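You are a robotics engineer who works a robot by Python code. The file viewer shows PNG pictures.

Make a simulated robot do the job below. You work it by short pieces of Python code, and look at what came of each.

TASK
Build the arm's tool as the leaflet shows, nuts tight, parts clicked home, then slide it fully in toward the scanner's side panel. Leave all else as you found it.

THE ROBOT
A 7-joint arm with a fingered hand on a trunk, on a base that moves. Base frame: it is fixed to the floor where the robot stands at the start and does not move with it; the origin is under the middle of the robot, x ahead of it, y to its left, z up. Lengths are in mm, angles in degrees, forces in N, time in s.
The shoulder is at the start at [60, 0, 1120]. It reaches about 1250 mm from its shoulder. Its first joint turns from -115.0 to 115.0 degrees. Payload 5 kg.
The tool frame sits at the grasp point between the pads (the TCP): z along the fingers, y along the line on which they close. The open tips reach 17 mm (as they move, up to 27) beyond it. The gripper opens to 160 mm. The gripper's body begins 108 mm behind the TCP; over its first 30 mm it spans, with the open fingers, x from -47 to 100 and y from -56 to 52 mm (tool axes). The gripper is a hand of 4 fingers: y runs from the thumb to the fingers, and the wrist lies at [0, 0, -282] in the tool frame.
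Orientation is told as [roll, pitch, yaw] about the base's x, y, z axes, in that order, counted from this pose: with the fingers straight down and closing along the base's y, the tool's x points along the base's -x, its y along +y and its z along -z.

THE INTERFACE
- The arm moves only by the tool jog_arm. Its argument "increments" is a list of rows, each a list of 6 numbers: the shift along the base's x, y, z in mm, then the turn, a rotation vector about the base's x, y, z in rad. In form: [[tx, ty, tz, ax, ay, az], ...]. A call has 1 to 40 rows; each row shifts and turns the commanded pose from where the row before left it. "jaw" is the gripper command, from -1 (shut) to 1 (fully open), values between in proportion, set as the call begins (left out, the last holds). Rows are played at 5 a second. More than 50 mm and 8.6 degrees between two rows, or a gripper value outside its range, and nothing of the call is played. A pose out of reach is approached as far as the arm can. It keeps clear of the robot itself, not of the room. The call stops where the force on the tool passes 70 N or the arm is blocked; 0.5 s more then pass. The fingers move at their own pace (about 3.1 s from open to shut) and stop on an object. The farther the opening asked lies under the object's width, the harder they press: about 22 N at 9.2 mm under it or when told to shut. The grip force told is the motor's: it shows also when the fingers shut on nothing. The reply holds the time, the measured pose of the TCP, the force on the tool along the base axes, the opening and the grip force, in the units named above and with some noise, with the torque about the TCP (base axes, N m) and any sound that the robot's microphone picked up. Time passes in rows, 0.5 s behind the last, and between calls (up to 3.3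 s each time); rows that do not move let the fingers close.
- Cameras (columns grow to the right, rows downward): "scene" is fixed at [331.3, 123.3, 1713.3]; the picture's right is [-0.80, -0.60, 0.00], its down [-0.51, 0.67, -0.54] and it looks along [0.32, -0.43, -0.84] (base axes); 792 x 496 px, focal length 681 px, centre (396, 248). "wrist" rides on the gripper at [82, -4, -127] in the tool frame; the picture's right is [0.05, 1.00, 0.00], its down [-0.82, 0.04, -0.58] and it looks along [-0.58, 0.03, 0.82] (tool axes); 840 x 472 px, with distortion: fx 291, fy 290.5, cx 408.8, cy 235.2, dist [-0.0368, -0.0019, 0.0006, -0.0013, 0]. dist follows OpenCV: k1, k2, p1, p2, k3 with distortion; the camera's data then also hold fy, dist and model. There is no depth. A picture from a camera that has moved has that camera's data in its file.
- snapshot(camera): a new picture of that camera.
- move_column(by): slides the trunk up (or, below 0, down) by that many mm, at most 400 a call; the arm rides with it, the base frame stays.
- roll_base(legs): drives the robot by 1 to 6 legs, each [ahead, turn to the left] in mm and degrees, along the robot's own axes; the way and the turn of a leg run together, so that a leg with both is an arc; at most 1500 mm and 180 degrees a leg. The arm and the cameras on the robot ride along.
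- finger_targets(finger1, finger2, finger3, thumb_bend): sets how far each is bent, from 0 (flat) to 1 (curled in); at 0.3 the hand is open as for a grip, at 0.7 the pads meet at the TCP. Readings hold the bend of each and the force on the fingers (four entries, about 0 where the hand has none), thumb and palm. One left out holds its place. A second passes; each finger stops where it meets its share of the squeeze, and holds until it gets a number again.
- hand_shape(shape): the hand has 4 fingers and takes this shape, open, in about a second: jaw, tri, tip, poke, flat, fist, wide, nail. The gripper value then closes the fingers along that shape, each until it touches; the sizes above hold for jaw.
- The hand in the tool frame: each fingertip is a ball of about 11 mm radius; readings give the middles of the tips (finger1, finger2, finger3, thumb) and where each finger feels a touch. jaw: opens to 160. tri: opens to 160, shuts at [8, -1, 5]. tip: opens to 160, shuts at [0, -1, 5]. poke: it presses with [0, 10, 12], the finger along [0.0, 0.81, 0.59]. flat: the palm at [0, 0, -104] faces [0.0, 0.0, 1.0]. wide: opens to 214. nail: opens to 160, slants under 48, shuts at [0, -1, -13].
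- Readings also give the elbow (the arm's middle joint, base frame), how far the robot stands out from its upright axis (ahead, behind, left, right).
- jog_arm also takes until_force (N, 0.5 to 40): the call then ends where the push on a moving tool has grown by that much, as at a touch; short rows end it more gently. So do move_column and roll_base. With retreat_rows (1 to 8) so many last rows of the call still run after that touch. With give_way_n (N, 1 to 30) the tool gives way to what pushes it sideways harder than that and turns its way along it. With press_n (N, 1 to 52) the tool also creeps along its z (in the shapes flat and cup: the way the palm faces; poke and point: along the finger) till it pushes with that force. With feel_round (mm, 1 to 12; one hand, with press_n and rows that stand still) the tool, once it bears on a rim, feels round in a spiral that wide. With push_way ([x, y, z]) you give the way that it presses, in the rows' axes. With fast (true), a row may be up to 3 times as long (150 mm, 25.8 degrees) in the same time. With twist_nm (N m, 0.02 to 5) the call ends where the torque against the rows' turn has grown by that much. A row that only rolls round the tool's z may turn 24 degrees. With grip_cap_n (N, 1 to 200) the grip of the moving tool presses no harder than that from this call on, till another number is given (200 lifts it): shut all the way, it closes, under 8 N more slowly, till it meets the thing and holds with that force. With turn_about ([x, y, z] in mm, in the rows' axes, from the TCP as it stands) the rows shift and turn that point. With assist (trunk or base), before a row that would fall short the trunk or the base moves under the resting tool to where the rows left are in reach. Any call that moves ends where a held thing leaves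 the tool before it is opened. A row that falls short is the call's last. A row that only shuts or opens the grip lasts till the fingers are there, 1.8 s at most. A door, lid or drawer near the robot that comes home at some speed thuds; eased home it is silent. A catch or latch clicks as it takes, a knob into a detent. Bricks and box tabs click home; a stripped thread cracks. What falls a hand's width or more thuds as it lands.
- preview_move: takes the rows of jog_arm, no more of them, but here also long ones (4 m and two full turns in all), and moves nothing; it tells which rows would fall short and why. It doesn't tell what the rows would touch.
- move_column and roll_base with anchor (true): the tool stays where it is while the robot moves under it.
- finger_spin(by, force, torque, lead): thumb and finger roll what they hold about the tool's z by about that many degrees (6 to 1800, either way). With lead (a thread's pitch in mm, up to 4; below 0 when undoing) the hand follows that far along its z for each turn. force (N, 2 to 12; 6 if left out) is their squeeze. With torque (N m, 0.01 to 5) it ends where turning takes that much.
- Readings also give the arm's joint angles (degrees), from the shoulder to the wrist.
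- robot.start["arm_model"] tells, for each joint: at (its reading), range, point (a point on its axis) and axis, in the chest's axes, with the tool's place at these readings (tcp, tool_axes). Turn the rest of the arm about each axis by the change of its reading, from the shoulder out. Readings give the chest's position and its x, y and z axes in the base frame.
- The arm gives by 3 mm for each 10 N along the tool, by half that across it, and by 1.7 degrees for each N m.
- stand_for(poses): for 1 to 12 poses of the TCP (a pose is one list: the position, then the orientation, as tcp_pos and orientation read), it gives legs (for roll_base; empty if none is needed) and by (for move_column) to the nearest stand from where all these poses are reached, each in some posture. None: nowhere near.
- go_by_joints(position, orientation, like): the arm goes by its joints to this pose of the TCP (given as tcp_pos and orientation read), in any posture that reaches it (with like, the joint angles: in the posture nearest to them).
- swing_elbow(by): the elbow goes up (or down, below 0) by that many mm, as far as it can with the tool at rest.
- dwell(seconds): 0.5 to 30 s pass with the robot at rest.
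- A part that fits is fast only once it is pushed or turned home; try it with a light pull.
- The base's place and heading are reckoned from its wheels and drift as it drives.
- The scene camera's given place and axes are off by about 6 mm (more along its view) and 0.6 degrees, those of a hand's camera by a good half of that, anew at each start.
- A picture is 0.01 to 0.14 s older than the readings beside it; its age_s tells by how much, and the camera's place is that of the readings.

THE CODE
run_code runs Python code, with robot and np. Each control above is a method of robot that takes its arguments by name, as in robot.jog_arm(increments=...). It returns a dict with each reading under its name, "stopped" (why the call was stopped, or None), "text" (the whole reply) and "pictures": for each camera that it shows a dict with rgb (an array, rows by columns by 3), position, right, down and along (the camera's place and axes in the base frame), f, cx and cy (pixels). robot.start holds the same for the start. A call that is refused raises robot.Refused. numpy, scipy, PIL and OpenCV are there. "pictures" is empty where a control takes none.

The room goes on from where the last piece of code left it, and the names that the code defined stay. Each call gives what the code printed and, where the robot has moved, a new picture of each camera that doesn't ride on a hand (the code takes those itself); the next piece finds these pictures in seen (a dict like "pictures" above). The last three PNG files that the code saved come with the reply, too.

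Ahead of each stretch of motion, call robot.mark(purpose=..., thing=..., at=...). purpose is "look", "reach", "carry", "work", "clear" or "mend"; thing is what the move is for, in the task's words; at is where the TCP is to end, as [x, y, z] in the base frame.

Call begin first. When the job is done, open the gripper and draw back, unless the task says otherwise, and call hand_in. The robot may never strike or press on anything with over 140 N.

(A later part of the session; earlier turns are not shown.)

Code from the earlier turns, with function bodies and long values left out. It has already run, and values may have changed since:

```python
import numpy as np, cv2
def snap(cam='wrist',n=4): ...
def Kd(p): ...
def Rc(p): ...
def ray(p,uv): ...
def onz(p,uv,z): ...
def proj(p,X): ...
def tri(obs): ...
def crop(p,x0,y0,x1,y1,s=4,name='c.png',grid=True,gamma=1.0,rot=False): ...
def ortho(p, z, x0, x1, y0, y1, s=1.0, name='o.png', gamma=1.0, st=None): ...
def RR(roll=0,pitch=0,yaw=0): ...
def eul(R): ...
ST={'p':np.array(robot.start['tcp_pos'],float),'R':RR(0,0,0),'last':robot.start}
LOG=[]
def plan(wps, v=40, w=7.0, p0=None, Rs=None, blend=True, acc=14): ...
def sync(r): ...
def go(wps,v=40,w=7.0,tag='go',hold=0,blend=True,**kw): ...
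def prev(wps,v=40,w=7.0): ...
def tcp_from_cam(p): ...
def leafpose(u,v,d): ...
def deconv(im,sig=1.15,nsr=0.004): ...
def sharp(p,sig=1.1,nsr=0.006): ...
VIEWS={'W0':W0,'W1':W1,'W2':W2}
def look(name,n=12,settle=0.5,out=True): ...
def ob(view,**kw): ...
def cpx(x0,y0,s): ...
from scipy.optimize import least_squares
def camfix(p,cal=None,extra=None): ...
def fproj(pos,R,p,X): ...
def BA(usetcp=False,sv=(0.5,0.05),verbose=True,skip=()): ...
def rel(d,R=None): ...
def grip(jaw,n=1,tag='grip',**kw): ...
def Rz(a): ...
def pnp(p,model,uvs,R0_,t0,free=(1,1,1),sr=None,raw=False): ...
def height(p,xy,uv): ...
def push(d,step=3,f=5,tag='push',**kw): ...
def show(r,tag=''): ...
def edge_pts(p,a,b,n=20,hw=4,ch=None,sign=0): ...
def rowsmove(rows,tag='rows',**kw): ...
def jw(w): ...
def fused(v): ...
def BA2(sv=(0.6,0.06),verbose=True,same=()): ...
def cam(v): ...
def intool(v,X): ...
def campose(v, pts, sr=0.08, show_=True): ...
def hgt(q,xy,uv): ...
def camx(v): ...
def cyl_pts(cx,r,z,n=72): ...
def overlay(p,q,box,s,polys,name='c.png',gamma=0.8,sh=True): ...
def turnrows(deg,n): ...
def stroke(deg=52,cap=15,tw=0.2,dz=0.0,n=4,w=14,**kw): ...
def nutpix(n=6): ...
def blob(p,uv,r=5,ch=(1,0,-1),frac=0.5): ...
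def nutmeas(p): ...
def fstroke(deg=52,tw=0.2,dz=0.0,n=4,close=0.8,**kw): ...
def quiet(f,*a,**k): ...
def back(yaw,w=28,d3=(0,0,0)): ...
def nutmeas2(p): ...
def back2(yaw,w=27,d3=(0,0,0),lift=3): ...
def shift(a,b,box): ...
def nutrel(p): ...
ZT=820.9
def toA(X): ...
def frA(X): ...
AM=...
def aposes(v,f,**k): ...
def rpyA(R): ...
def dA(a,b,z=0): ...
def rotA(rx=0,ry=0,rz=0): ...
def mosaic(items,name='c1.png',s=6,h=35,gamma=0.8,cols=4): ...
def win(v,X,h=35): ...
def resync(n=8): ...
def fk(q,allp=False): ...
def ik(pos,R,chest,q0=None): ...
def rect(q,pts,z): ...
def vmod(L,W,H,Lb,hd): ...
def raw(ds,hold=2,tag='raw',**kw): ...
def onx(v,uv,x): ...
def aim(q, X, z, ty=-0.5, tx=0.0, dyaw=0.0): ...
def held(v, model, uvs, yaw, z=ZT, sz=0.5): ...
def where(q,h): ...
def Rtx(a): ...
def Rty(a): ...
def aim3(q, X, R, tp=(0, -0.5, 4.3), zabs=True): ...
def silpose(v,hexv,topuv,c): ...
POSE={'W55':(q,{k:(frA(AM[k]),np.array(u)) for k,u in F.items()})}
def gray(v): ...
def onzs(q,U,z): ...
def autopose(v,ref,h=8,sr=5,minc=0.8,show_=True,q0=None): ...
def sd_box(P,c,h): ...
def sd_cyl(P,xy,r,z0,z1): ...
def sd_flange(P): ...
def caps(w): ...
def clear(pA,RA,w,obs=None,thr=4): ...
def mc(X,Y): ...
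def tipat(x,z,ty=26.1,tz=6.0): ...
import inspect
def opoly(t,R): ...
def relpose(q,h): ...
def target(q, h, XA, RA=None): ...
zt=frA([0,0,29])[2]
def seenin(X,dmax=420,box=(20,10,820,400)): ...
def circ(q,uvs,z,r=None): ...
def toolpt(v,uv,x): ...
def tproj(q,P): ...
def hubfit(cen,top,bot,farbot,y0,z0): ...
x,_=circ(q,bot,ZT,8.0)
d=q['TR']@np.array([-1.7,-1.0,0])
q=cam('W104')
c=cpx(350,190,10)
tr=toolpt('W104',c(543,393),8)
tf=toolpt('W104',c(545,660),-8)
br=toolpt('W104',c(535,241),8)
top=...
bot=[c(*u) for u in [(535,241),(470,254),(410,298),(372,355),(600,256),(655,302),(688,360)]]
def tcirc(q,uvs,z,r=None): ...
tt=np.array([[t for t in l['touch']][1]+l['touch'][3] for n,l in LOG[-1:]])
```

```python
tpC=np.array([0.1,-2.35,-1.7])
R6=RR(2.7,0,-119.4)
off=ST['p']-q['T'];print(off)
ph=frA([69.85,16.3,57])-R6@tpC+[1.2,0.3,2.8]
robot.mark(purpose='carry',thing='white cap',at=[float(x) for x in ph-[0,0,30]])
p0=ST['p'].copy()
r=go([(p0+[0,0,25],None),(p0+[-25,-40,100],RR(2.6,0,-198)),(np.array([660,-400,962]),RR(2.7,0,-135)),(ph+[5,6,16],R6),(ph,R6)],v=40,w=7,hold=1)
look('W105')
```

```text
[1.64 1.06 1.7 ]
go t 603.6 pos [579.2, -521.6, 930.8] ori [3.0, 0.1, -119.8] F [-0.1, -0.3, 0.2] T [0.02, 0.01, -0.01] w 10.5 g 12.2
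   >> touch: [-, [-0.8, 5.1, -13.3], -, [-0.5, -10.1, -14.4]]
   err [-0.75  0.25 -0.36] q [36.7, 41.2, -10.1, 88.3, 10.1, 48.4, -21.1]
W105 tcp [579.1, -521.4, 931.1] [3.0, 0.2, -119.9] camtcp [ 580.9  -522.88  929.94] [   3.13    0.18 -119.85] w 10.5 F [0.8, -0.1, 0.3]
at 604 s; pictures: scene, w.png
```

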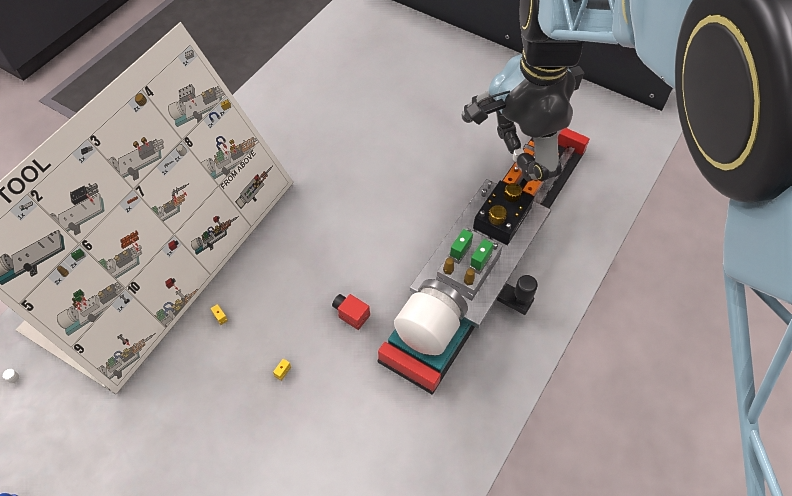

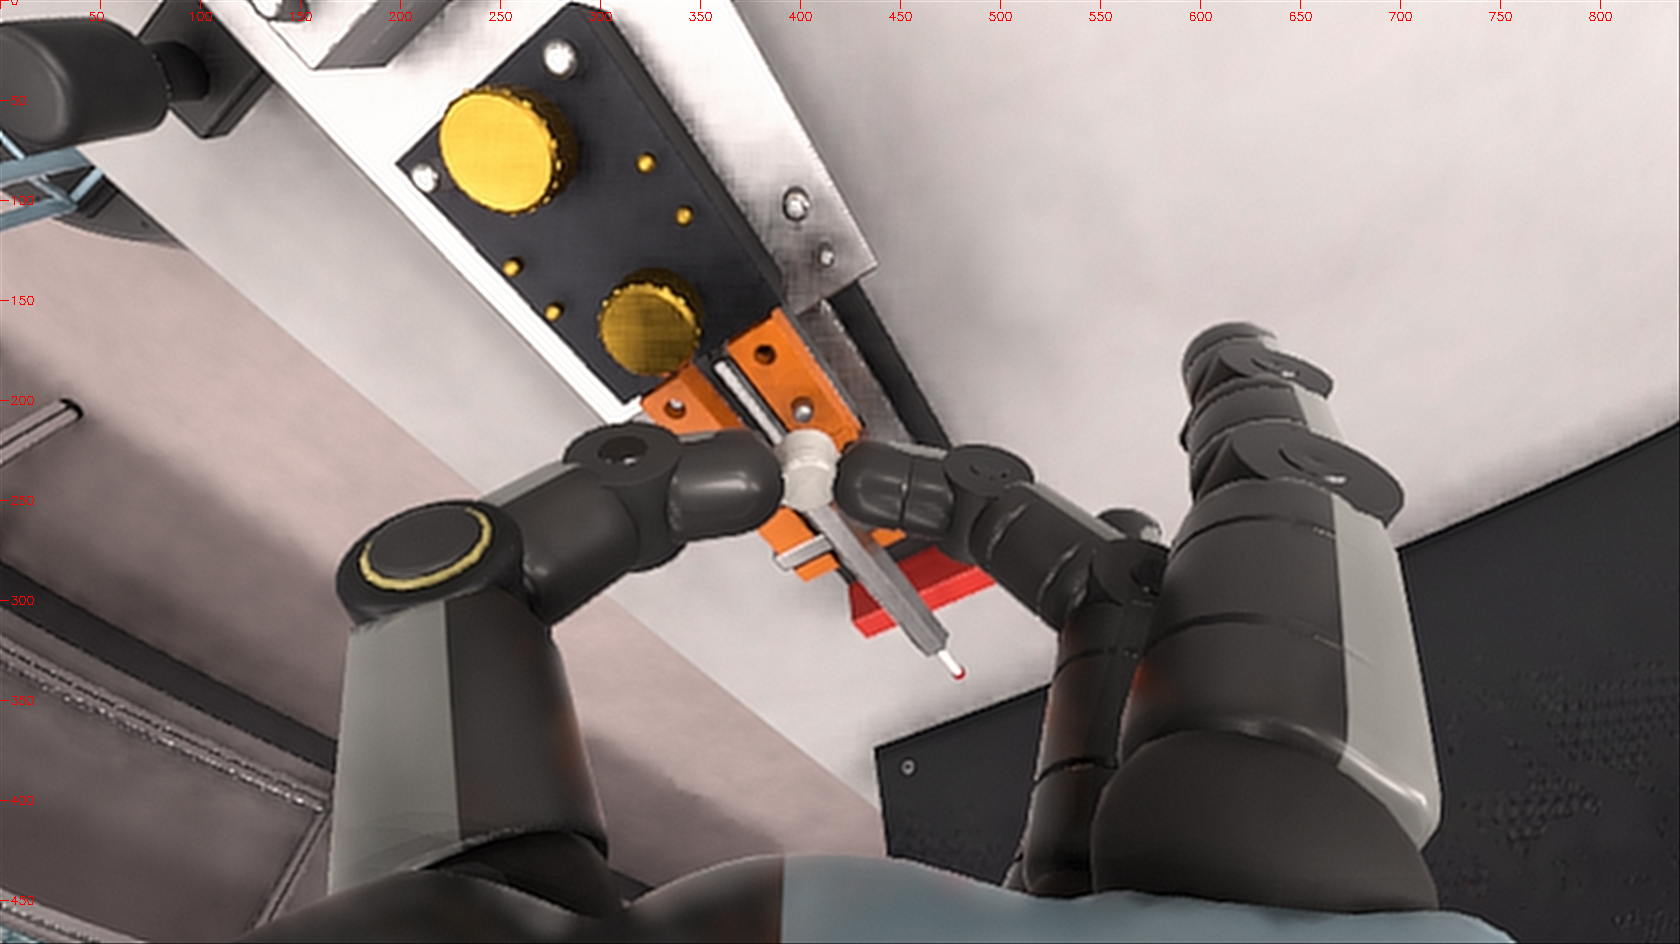

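```python
q=cam('W105')
pl=[([frA(AM[k])],(255,0,255)) for k in ['cFR','s1L','s2L','s1R','s2R','pA','pB','hL','hR','jR1']]
overlay(VIEWS['W105'],q,(195,10,455,225),6,pl,'c.png',gamma=1.0)
crop(sharp(VIEWS['W105']),350,190,470,280,10,'c1.png',gamma=1.0)
```

```text
at 604 s; pictures: c.png, c1.png
```

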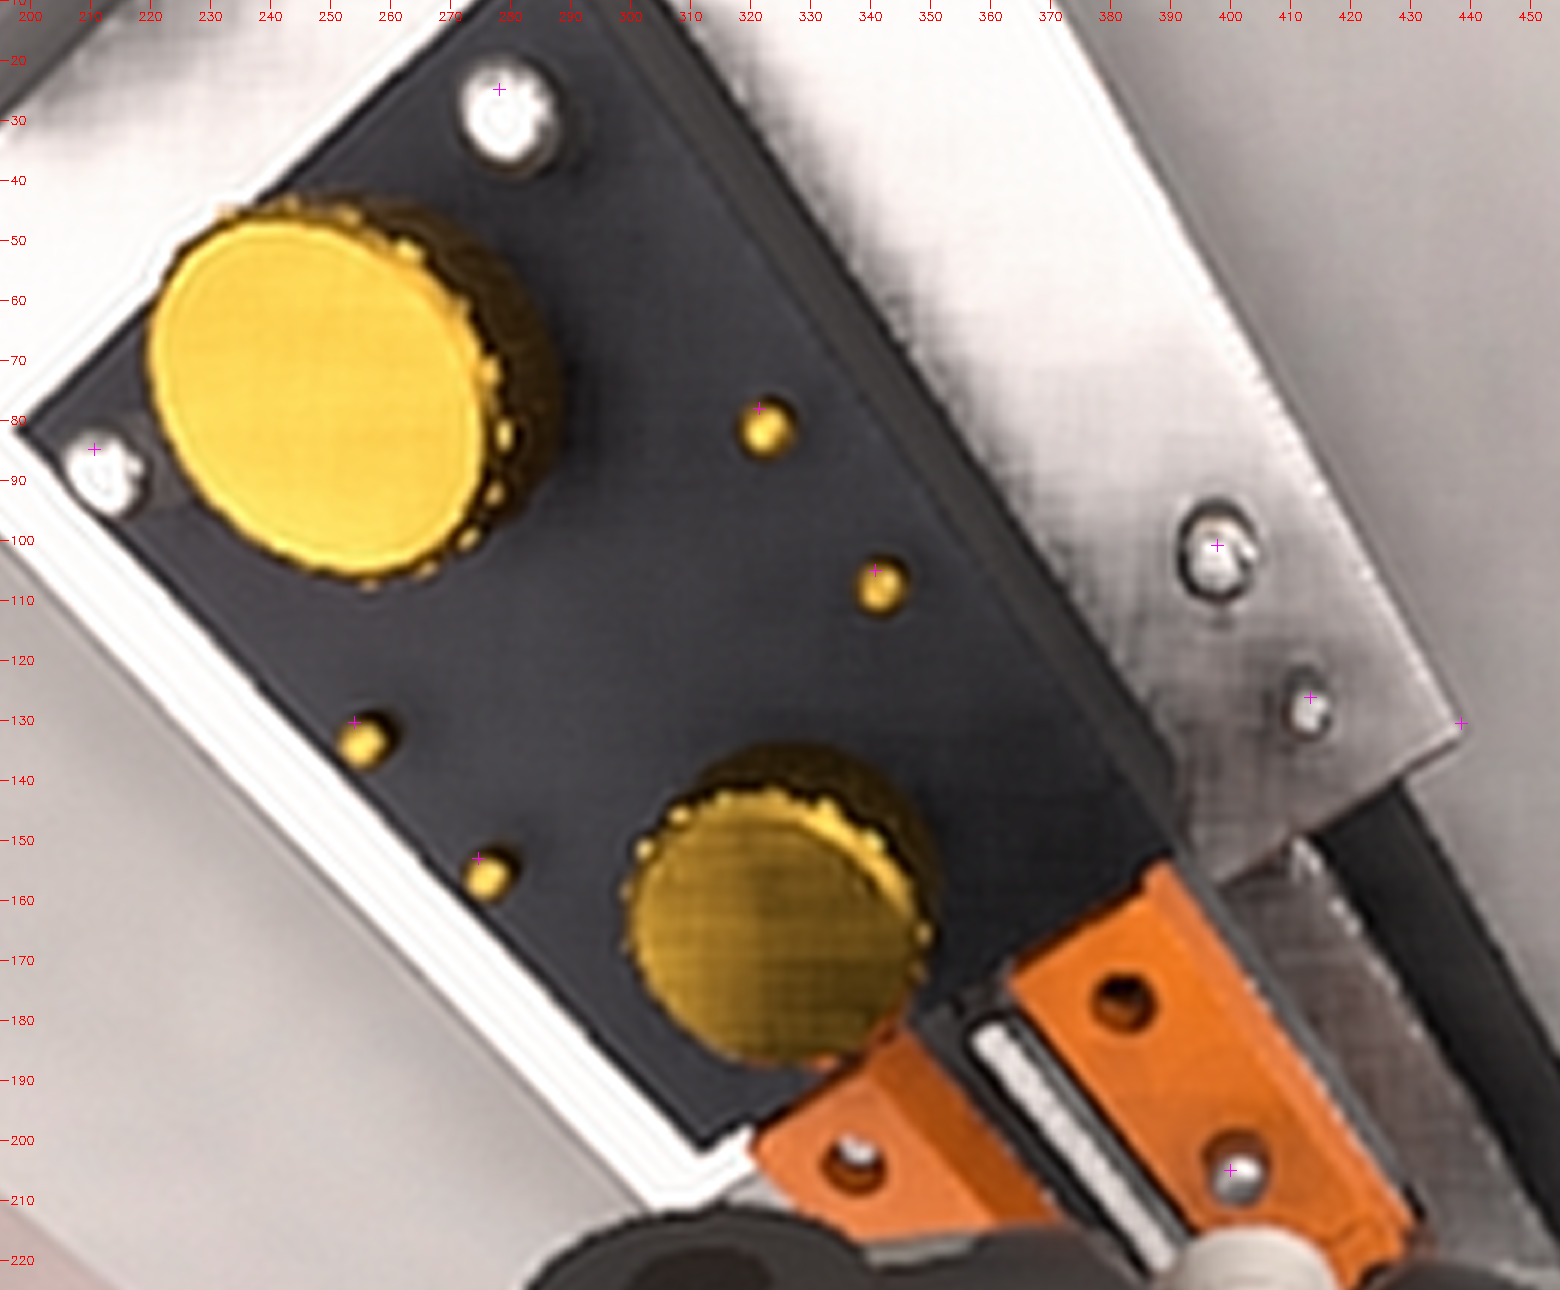

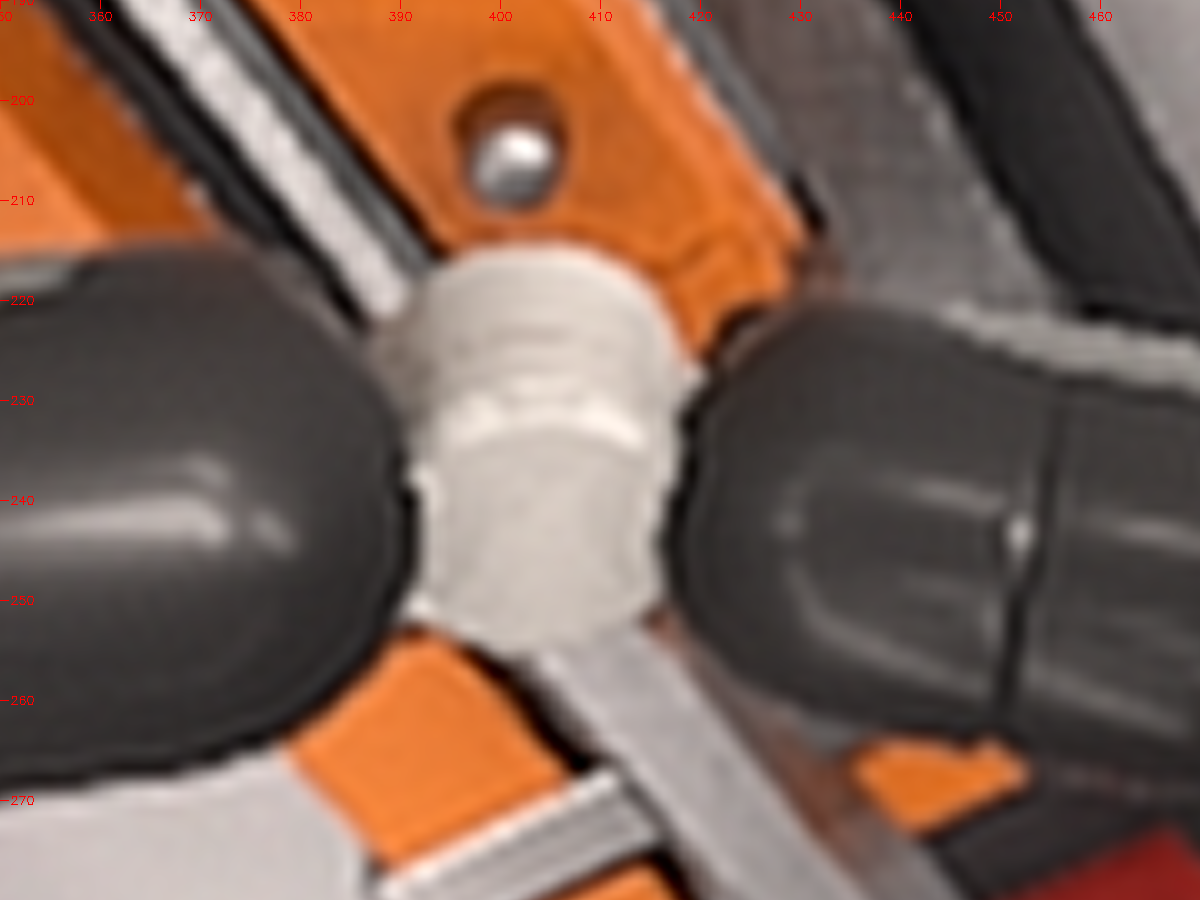

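```python
c=cpx(195,10,6)
f={'hR':c(504,115),'hL':c(102,476),'s1R':c(765,429),'s2R':c(880,587),'s1L':c(361,744),'s2L':c(486,877),'pA':c(1216,559),'pB':c(1310,709),'cFR':c(1463,737),'jR1':(401.3,206.5)}
q=aposes('W105',f)
POSE['W105']=(q,{k:(frA(AM[k]),np.array(u)) for k,u in f.items()})
def tA(q,tp): 
    x=toA(q['T']+q['TR']@np.array(tp));print(' point in A',x);return x
tA(q,tpC)
print('pin',toA(onz(q,f['jR1'],frA([0,0,34.9])[2])),'hole',toA(onz(q,(401.1,203.2),zt)),toA(onz(q,c(1124,1002),zt)),toA(onz(q,c(855,1163),zt)))
print(ST['last']['touch'])
```

```text
campose W105 [ 0.46  1.31 -0.01 -0.03 -0.04 -0.22] T [ 580.17 -520.68  931.05] res [0.1 0.4 0.2 0.4 0.3 0.3 0.5 0.4 0.3 0.7]
 point in A [68.47 17.84 59.67]
pin [69.85 16.65 34.9 ] hole [70.78 16.11 29.  ] [50.29 16.37 29.  ] [ 49.95 -16.36  29.  ]
[None, [0.3, 6.2, -12.3], None, [0.2, -10.0, -13.5]]
at 604 s; pictures: none, as the robot has not moved
```

```python
r=go([rel(dA(1.35,-1.35,-12)),rel(dA(1.35,-1.35,-21))],v=9,hold=1)
look('W106',out=False)
q=autopose('W106','W105',minc=0.75)
tA(q,tpC)
crop(sharp(VIEWS['W106']),270,130,490,300,7,'c1.png',gamma=0.8)
```

```text
go t 605.1 pos [577.2, -521.3, 908.9] ori [3.0, 0.1, -119.8] F [0.0, 0.2, 0.3] T [-0.01, -0.01, 0.01] w 10.5 g 12.2
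   >> touch: [-, [0.3, 6.3, -13.8], -, [0.7, -9.9, -14.3]]
   err [-1.51  2.   -1.26] q [37.0, 42.5, -9.8, 89.1, 10.4, 46.4, -21.5]
W106 tcp [577.3, -521.3, 908.7] [3.0, 0.1, -119.8] camtcp [ 578.02 -522.27  908.78] [   3.02    0.21 -119.93] w 10.5 F [-0.2, -0.5, 0.6]
 matched ['hR', 'hL', 's1R', 's2R', 's1L', 's2L', 'pA', 'pB', 'cFR']
 campose W106 [ 0.42  0.98  0.03 -0.04  0.   -0.16] T [ 577.82 -520.76  908.93] res [0.1 0.2 0.2 0.2 0.3 0.4 0.5 0.3 0.2]
 point in A [68.36 15.49 37.55]
at 606 s; pictures: scene, c1.png
```

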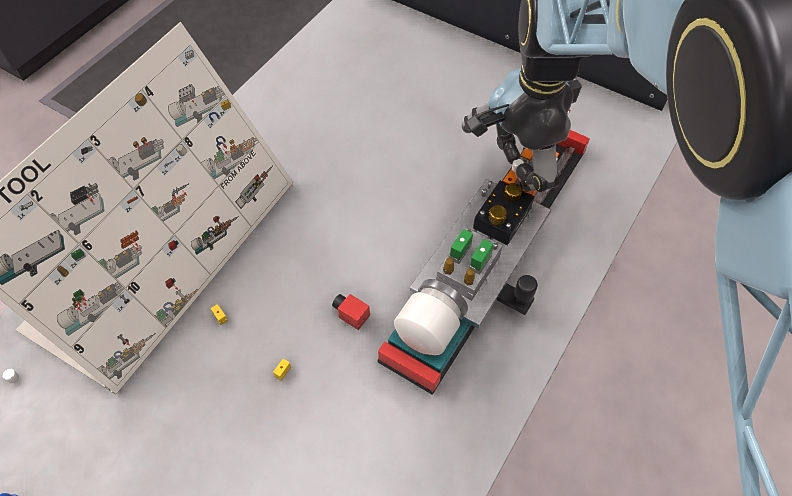

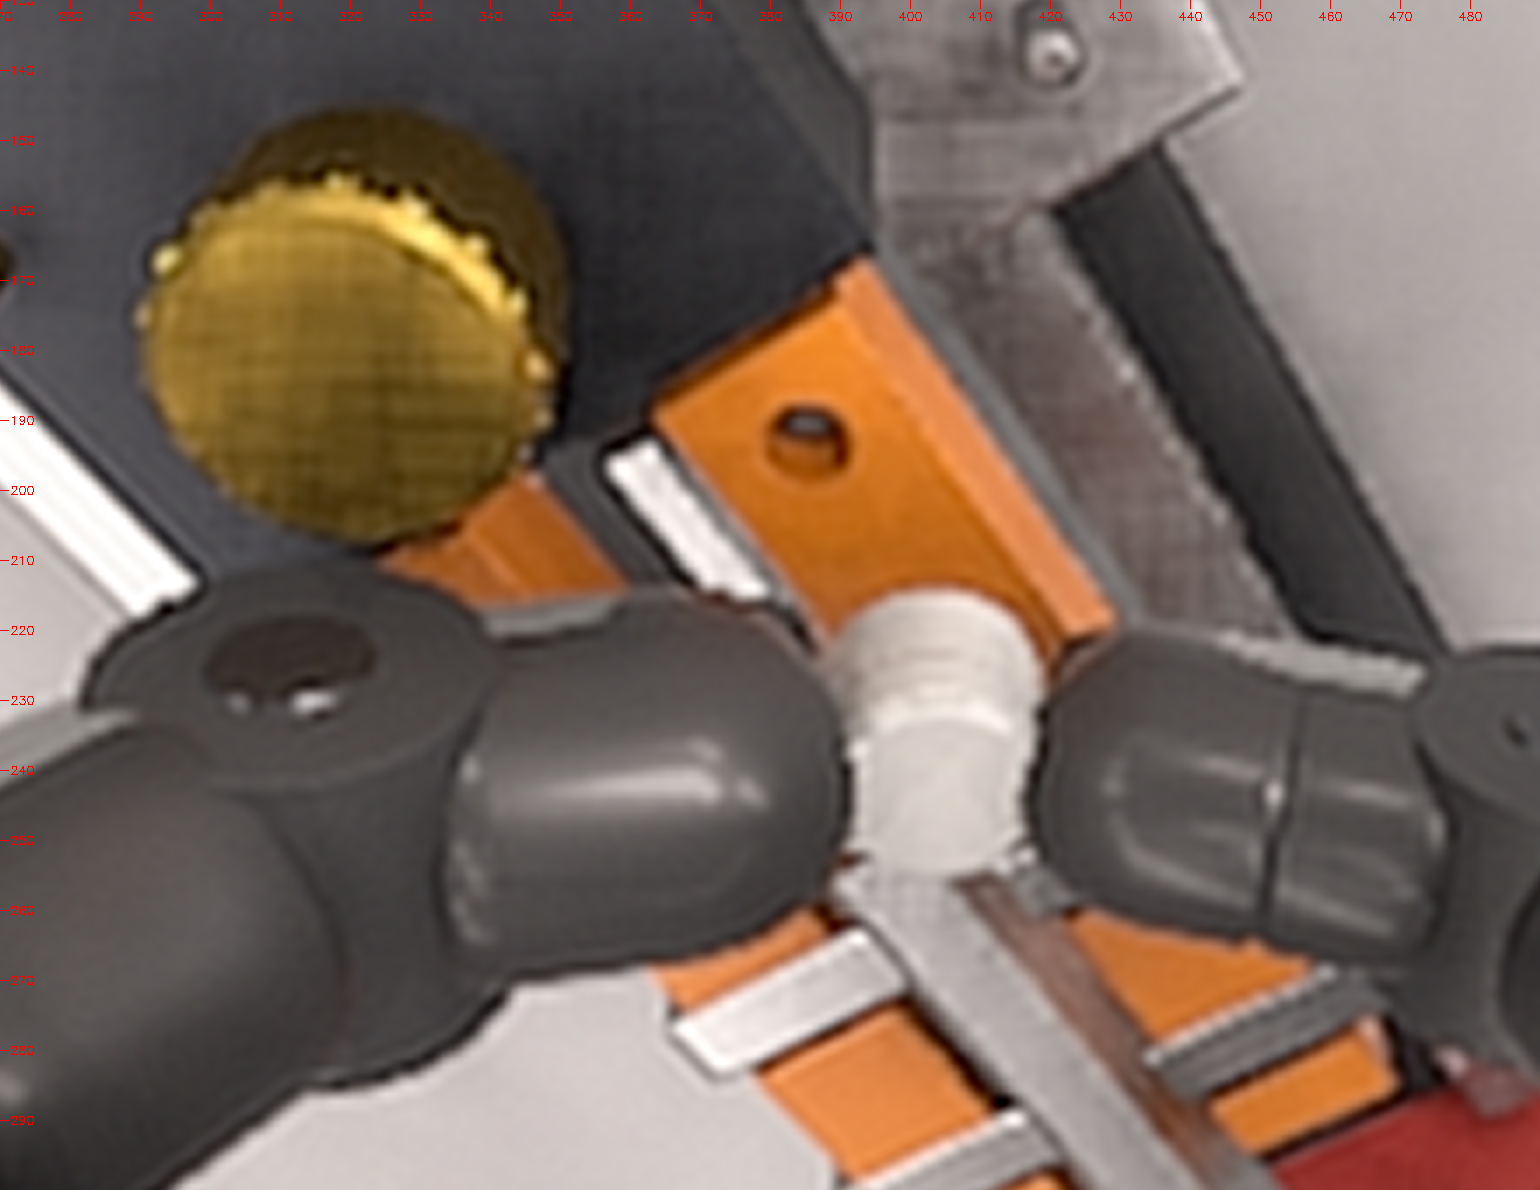

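```python
robot.mark(purpose='work',thing='white cap onto the long pin',at=[float(x) for x in ST['p']+dA(1,0.5,-9)])
r=raw([dA(0.9,0.5,-0.4)],hold=1)
look('W107',out=False)
q=autopose('W107','W105',minc=0.75)
tA(q,tpC)
```

```text
raw t 606.5 pos [577.2, -523.6, 907.6] ori [3.0, 0.1, -119.8] F [0.7, 0.0, 0.4] T [-0.02, 0.0, 0.01] w 10.5 g 11.5
   >> touch: [-, [-0.1, 6.3, -12.5], -, [0.3, -10.3, -13.5]]
W107 tcp [578.6, -522.4, 908.5] [3.0, 0.1, -119.8] camtcp [ 578.37 -524.25  907.18] [   3.06    0.15 -119.9 ] w 10.5 F [0.3, -0.8, 0.4]
 matched ['hR', 'hL', 's1R', 's2R', 's1L', 's2L', 'pA', 'pB', 'cFR']
 campose W107 [ 0.08  1.1  -0.01 -0.03  0.01 -0.14] T [ 578.37 -522.12  908.46] res [0.2 0.2 0.4 0.3 0.2 0.4 0.3 0.3 0.5]
 point in A [69.76 15.93 37.08]
at 607 s; pictures: scene
```

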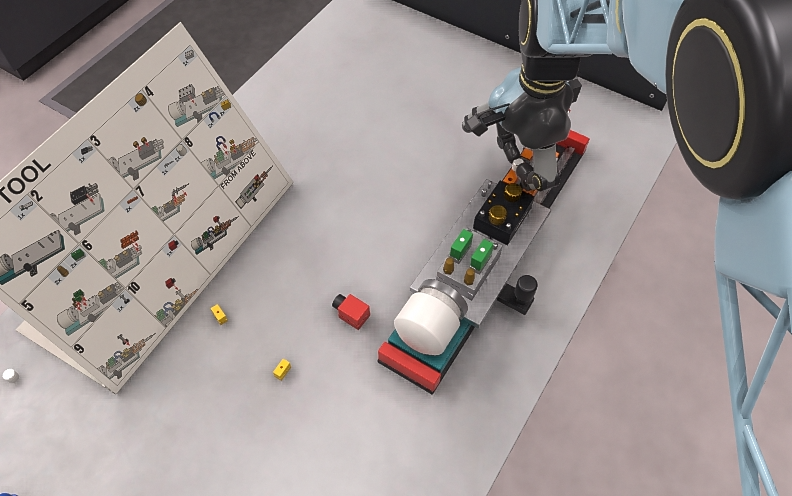

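```python
rows=[list(map(float,dA(0.1,0.4,-0.6)))+[0,0,0]]+[[0,0,-1.4,0,0,0]]*6
p0=np.array(ST['last']['tcp_pos'])
r=robot.jog_arm(increments=rows,until_force=3);show(r)
ST['p']=ST['p']+dA(0.1,0.4,0)+[0,0,(r['tcp_pos'][2]-p0[2]) if r['stopped'] else -9.0]
look('W108',out=False)
q=autopose('W108','W105',minc=0.75)
tA(q,tpC);print(ST['last']['touch'],ST['last']['finger forces'])
crop(sharp(VIEWS['W108']),270,130,490,300,7,'c1.png',gamma=0.8)
```

```text
t 608.4 pos [578.3, -522.7, 904.9] ori [3.0, 0.1, -119.8] F [0.1, 1.6, -0.6] T [0.0, 0.03, 0.02] w 10.8 g 11.5
   >> touch: [-, [-0.4, 5.9, -13.3], -, [0.3, -10.7, -14.4]] | stopped in row 5: the force on the tool changed by as much as was asked; the commanded pose now lies on the row's line, as far along as the tool got
W108 tcp [578.3, -522.7, 904.9] [3.0, 0.2, -119.9] camtcp [ 578.46 -524.32  903.98] [   3.      0.28 -119.93] w 10.8 F [1.6, -0.2, -0.1]
 matched ['hR', 'hL', 's1R', 's2R', 's1L', 's2L', 'pA', 'pB', 'cFR']
 campose W108 [ 0.29  0.42  1.09 -0.03  0.01 -0.11] T [ 578.48 -523.01  906.02] res [0.2 0.3 0.3 0.2 0.4 0.4 0.4 0.2 0.8]
 point in A [70.67 15.97 34.65]
[None, [0.2, 6.4, -12.7], None, [-0.5, -10.3, -14.7]] [0.0, 10.5, 0.0, 0.1, 10.0, 0.1]
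at 609 s; pictures: scene, c1.png
```

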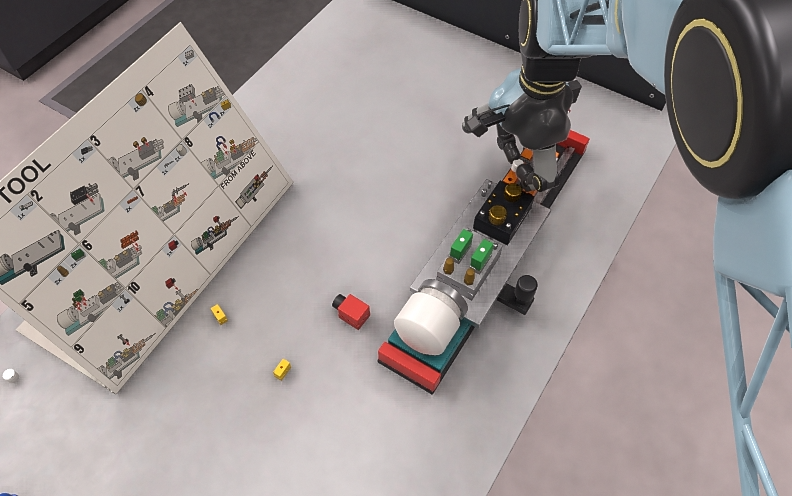

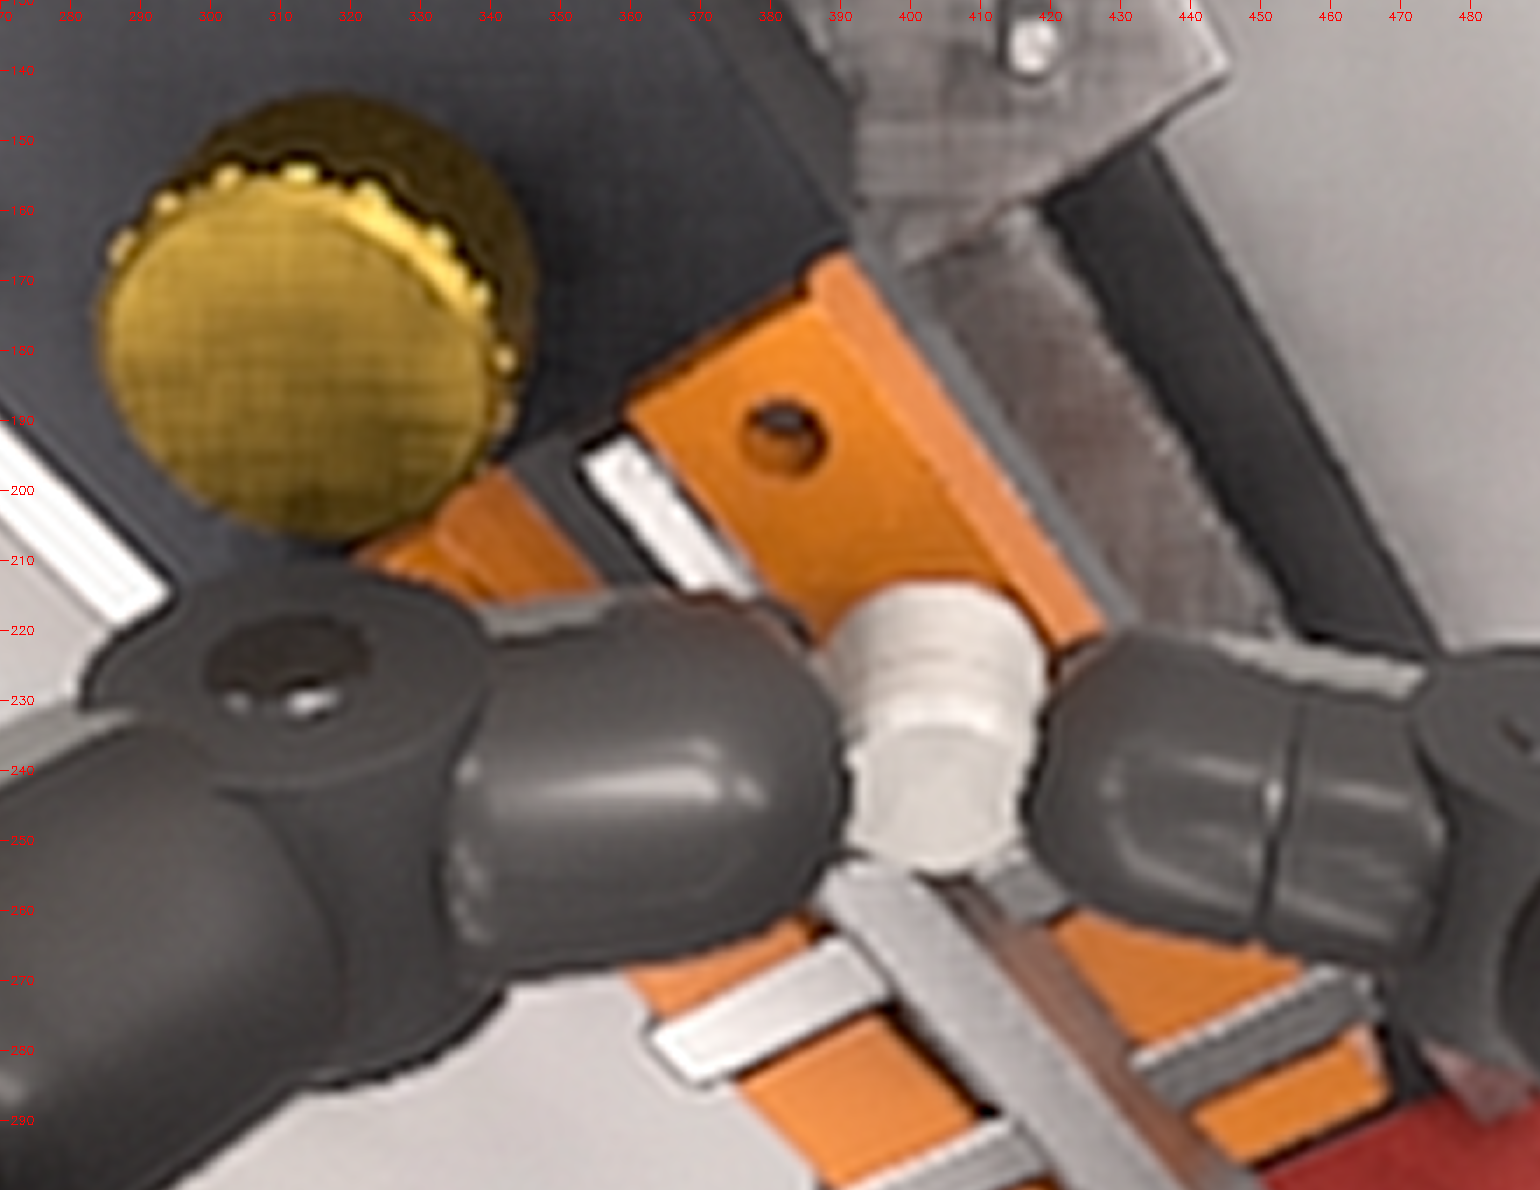

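```python
r=raw([dA(-0.3,0.25,-1.2),dA(-0.1,0.1,-1.5),[0,0,-1.6],[0,0,-1.6]],hold=2)
look('W109',out=False,settle=0)
q=autopose('W109','W108',minc=0.75)
tA(q,tpC);print(ST['last']['finger forces'])
crop(sharp(VIEWS['W109']),270,130,490,300,7,'c1.png',gamma=0.8)
```

```text
raw t 610.2 pos [579.7, -523.3, 901.5] ori [3.0, 0.2, -119.9] F [0.3, 0.5, 4.6] T [-0.04, 0.01, 0.01] w 11.5 g 11.4
   >> mean force: [0.21, 0.75, 4.09] | touch: [-, [0.4, 6.7, -12.7], -, [-0.2, -9.7, -14.2]]
W109 tcp [579.7, -523.3, 901.5] [3.0, 0.2, -119.9] camtcp [ 578.13 -524.33  901.53] [   3.09    0.19 -119.86] w 11.5 F [0.3, 0.5, 4.6]
 matched ['hR', 'hL', 's1R', 's2R', 's1L', 's2L', 'pA', 'pB', 'cFR']
 campose W109 [ 0.35  1.16  0.02 -0.01  0.02 -0.08] T [ 579.19 -522.58  901.67] res [0.1 0.2 0.1 0.2 0.1 0.2 0.3 0.3 0.1]
 point in A [70.29 16.71 30.29]
[0.1, 11.0, 0.0, 0.0, 11.2, 0.1]
at 610 s; pictures: scene, c1.png
```

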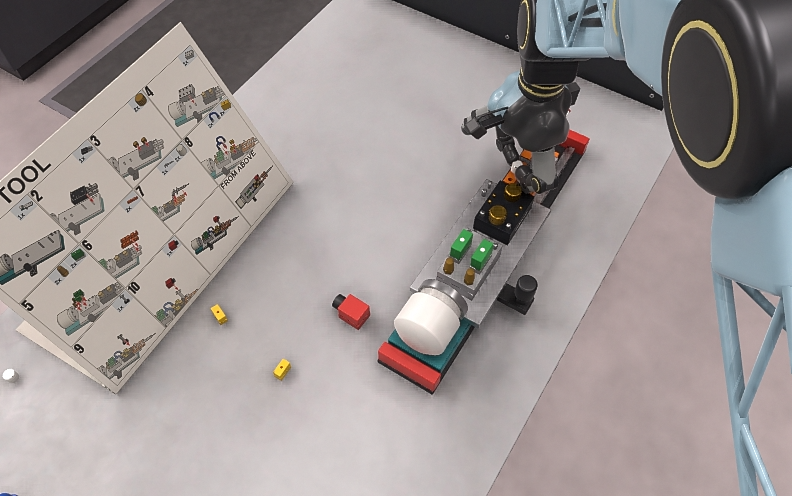

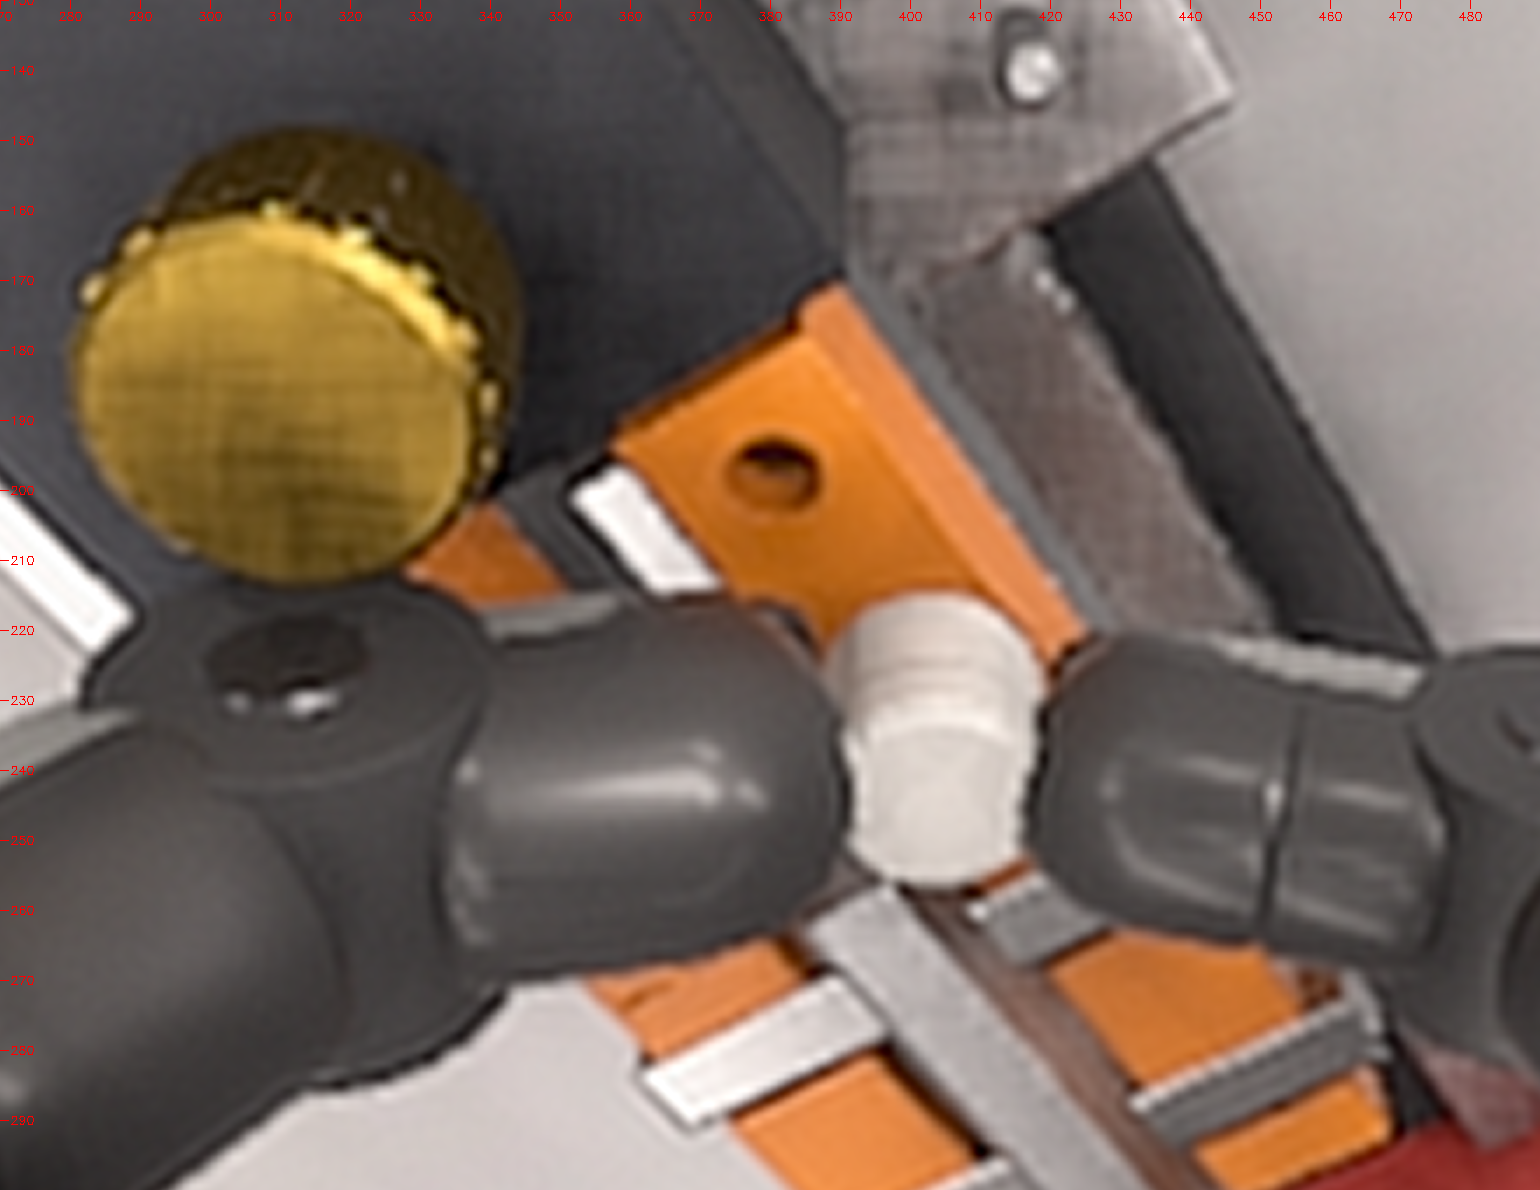

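```python
r=raw([[0,0,0],[0,0,-1.5],[0,0,-1.5],[0,0,-1.5]],hold=2,grip_cap_n=200,jaw=-1)
look('W110',out=False,settle=0)
q=autopose('W110','W109',minc=0.75)
tA(q,tpC);print(ST['last']['finger forces'],ST['last']['fingertips'])
crop(sharp(VIEWS['W110']),270,130,490,300,7,'c1.png',gamma=0.8)
```

```text
raw t 611.9 pos [578.9, -522.6, 898.6] ori [2.9, 0.0, -119.4] F [0.8, 3.5, 8.9] T [-0.02, 0.07, -0.01] w 11.5 g 21.6
   >> mean force: [-0.38, 2.23, 8.86] | touch: [-, [-0.1, 6.1, -12.1], -, [-0.1, -10.0, -12.3]] | heard: snap
W110 tcp [578.9, -522.6, 898.6] [2.9, 0.0, -119.4] camtcp [ 579.07 -523.94  898.68] [   3.      0.14 -119.44] w 11.5 F [0.8, 3.5, 8.9]
 matched ['hR', 'hL', 's1R', 's2R', 's1L', 's2L', 'pA', 'pB', 'cFR']
 campose W110 [ 0.2   0.95  0.94 -0.03 -0.03 -0.03] T [ 579.19 -522.31  899.7 ] res [0.1 0.1 0.2 0.2 0.3 0.1 0.2 0.8 0.1]
 point in A [70.04 16.73 28.33]
[0.0, 21.5, 0.0, 0.1, 22.8, 0.0] [[30.0, 95.4, 4.0], [-0.1, 12.8, -13.9], [-30.5, 94.7, 4.2], [0.1, -19.2, -15.1]]
at 612 s; pictures: scene, c1.png
```

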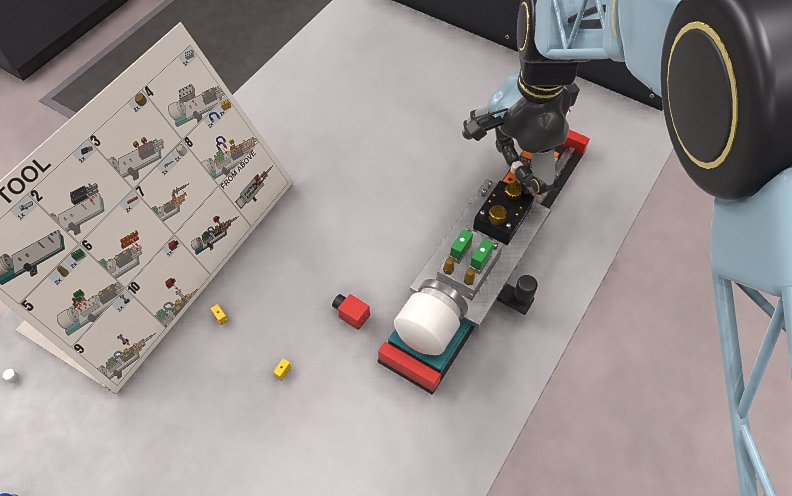

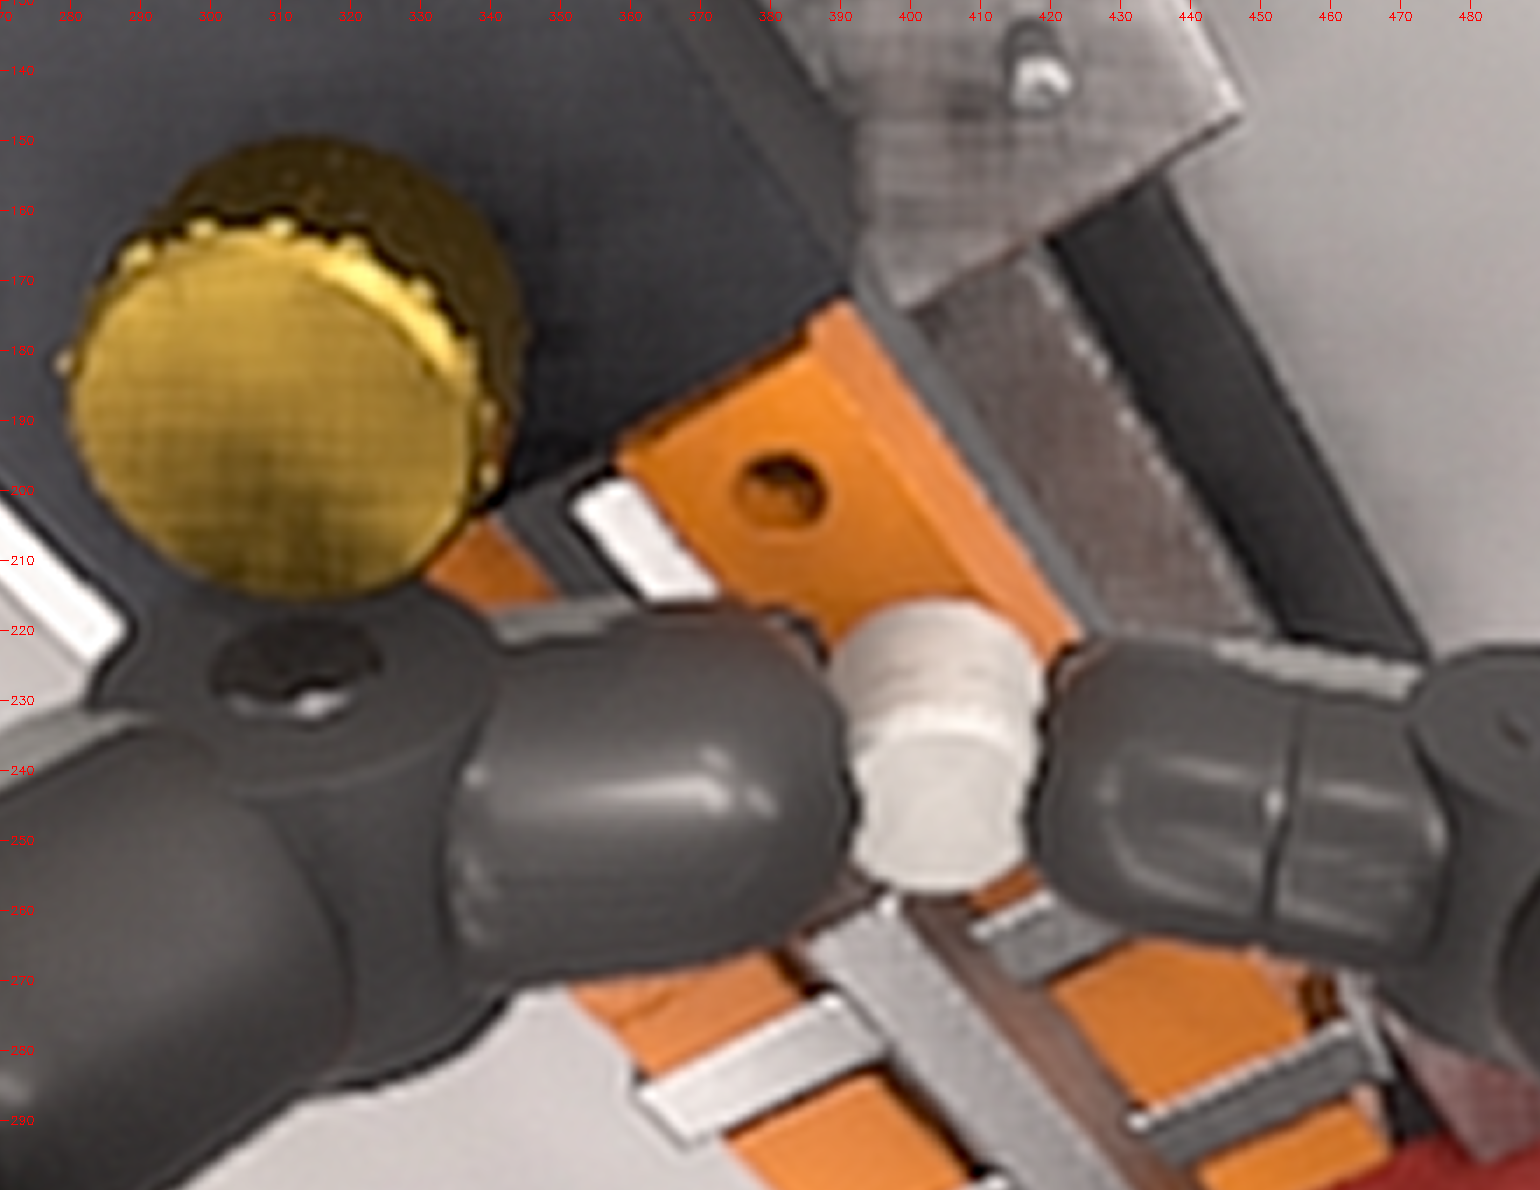

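```python
r=raw([[0,0.2,3.0],[0,0.2,2.8]],hold=2)
s=snap('scene',16);VIEWS['S2']=s
crop(sharp(s,0.8),0,250,160,430,8,'c.png')
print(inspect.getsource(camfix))
print({k:s[k] for k in s if k!='rgb'})
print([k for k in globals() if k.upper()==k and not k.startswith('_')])
```

```text
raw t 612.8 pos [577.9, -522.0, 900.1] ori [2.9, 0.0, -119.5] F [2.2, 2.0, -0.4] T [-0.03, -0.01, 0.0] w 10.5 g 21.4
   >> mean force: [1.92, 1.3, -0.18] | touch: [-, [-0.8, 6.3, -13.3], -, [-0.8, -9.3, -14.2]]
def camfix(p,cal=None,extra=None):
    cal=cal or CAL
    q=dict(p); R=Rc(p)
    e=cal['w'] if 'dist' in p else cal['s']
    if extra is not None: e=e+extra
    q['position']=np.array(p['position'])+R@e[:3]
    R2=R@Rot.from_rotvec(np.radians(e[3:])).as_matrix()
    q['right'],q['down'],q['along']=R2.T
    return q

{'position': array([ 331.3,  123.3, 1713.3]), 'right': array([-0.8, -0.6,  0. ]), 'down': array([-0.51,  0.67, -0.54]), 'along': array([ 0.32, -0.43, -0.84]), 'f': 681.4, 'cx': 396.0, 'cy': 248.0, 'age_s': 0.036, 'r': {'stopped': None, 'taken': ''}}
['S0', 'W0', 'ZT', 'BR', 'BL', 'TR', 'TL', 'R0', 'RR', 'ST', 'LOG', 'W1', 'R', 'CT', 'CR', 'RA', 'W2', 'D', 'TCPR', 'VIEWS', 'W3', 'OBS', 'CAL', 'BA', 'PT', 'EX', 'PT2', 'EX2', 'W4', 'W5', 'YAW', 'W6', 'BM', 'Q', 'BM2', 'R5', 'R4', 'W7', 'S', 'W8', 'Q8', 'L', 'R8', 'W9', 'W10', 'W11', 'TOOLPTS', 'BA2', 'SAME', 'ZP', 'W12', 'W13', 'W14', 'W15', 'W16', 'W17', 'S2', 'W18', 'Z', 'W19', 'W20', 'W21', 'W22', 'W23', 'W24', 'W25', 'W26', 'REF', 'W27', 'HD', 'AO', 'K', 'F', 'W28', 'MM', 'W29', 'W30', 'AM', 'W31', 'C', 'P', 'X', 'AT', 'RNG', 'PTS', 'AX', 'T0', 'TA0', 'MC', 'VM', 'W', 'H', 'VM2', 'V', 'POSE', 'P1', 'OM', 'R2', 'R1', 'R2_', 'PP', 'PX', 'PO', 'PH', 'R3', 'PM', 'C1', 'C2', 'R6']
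at 613 s; pictures: scene, c.png
```

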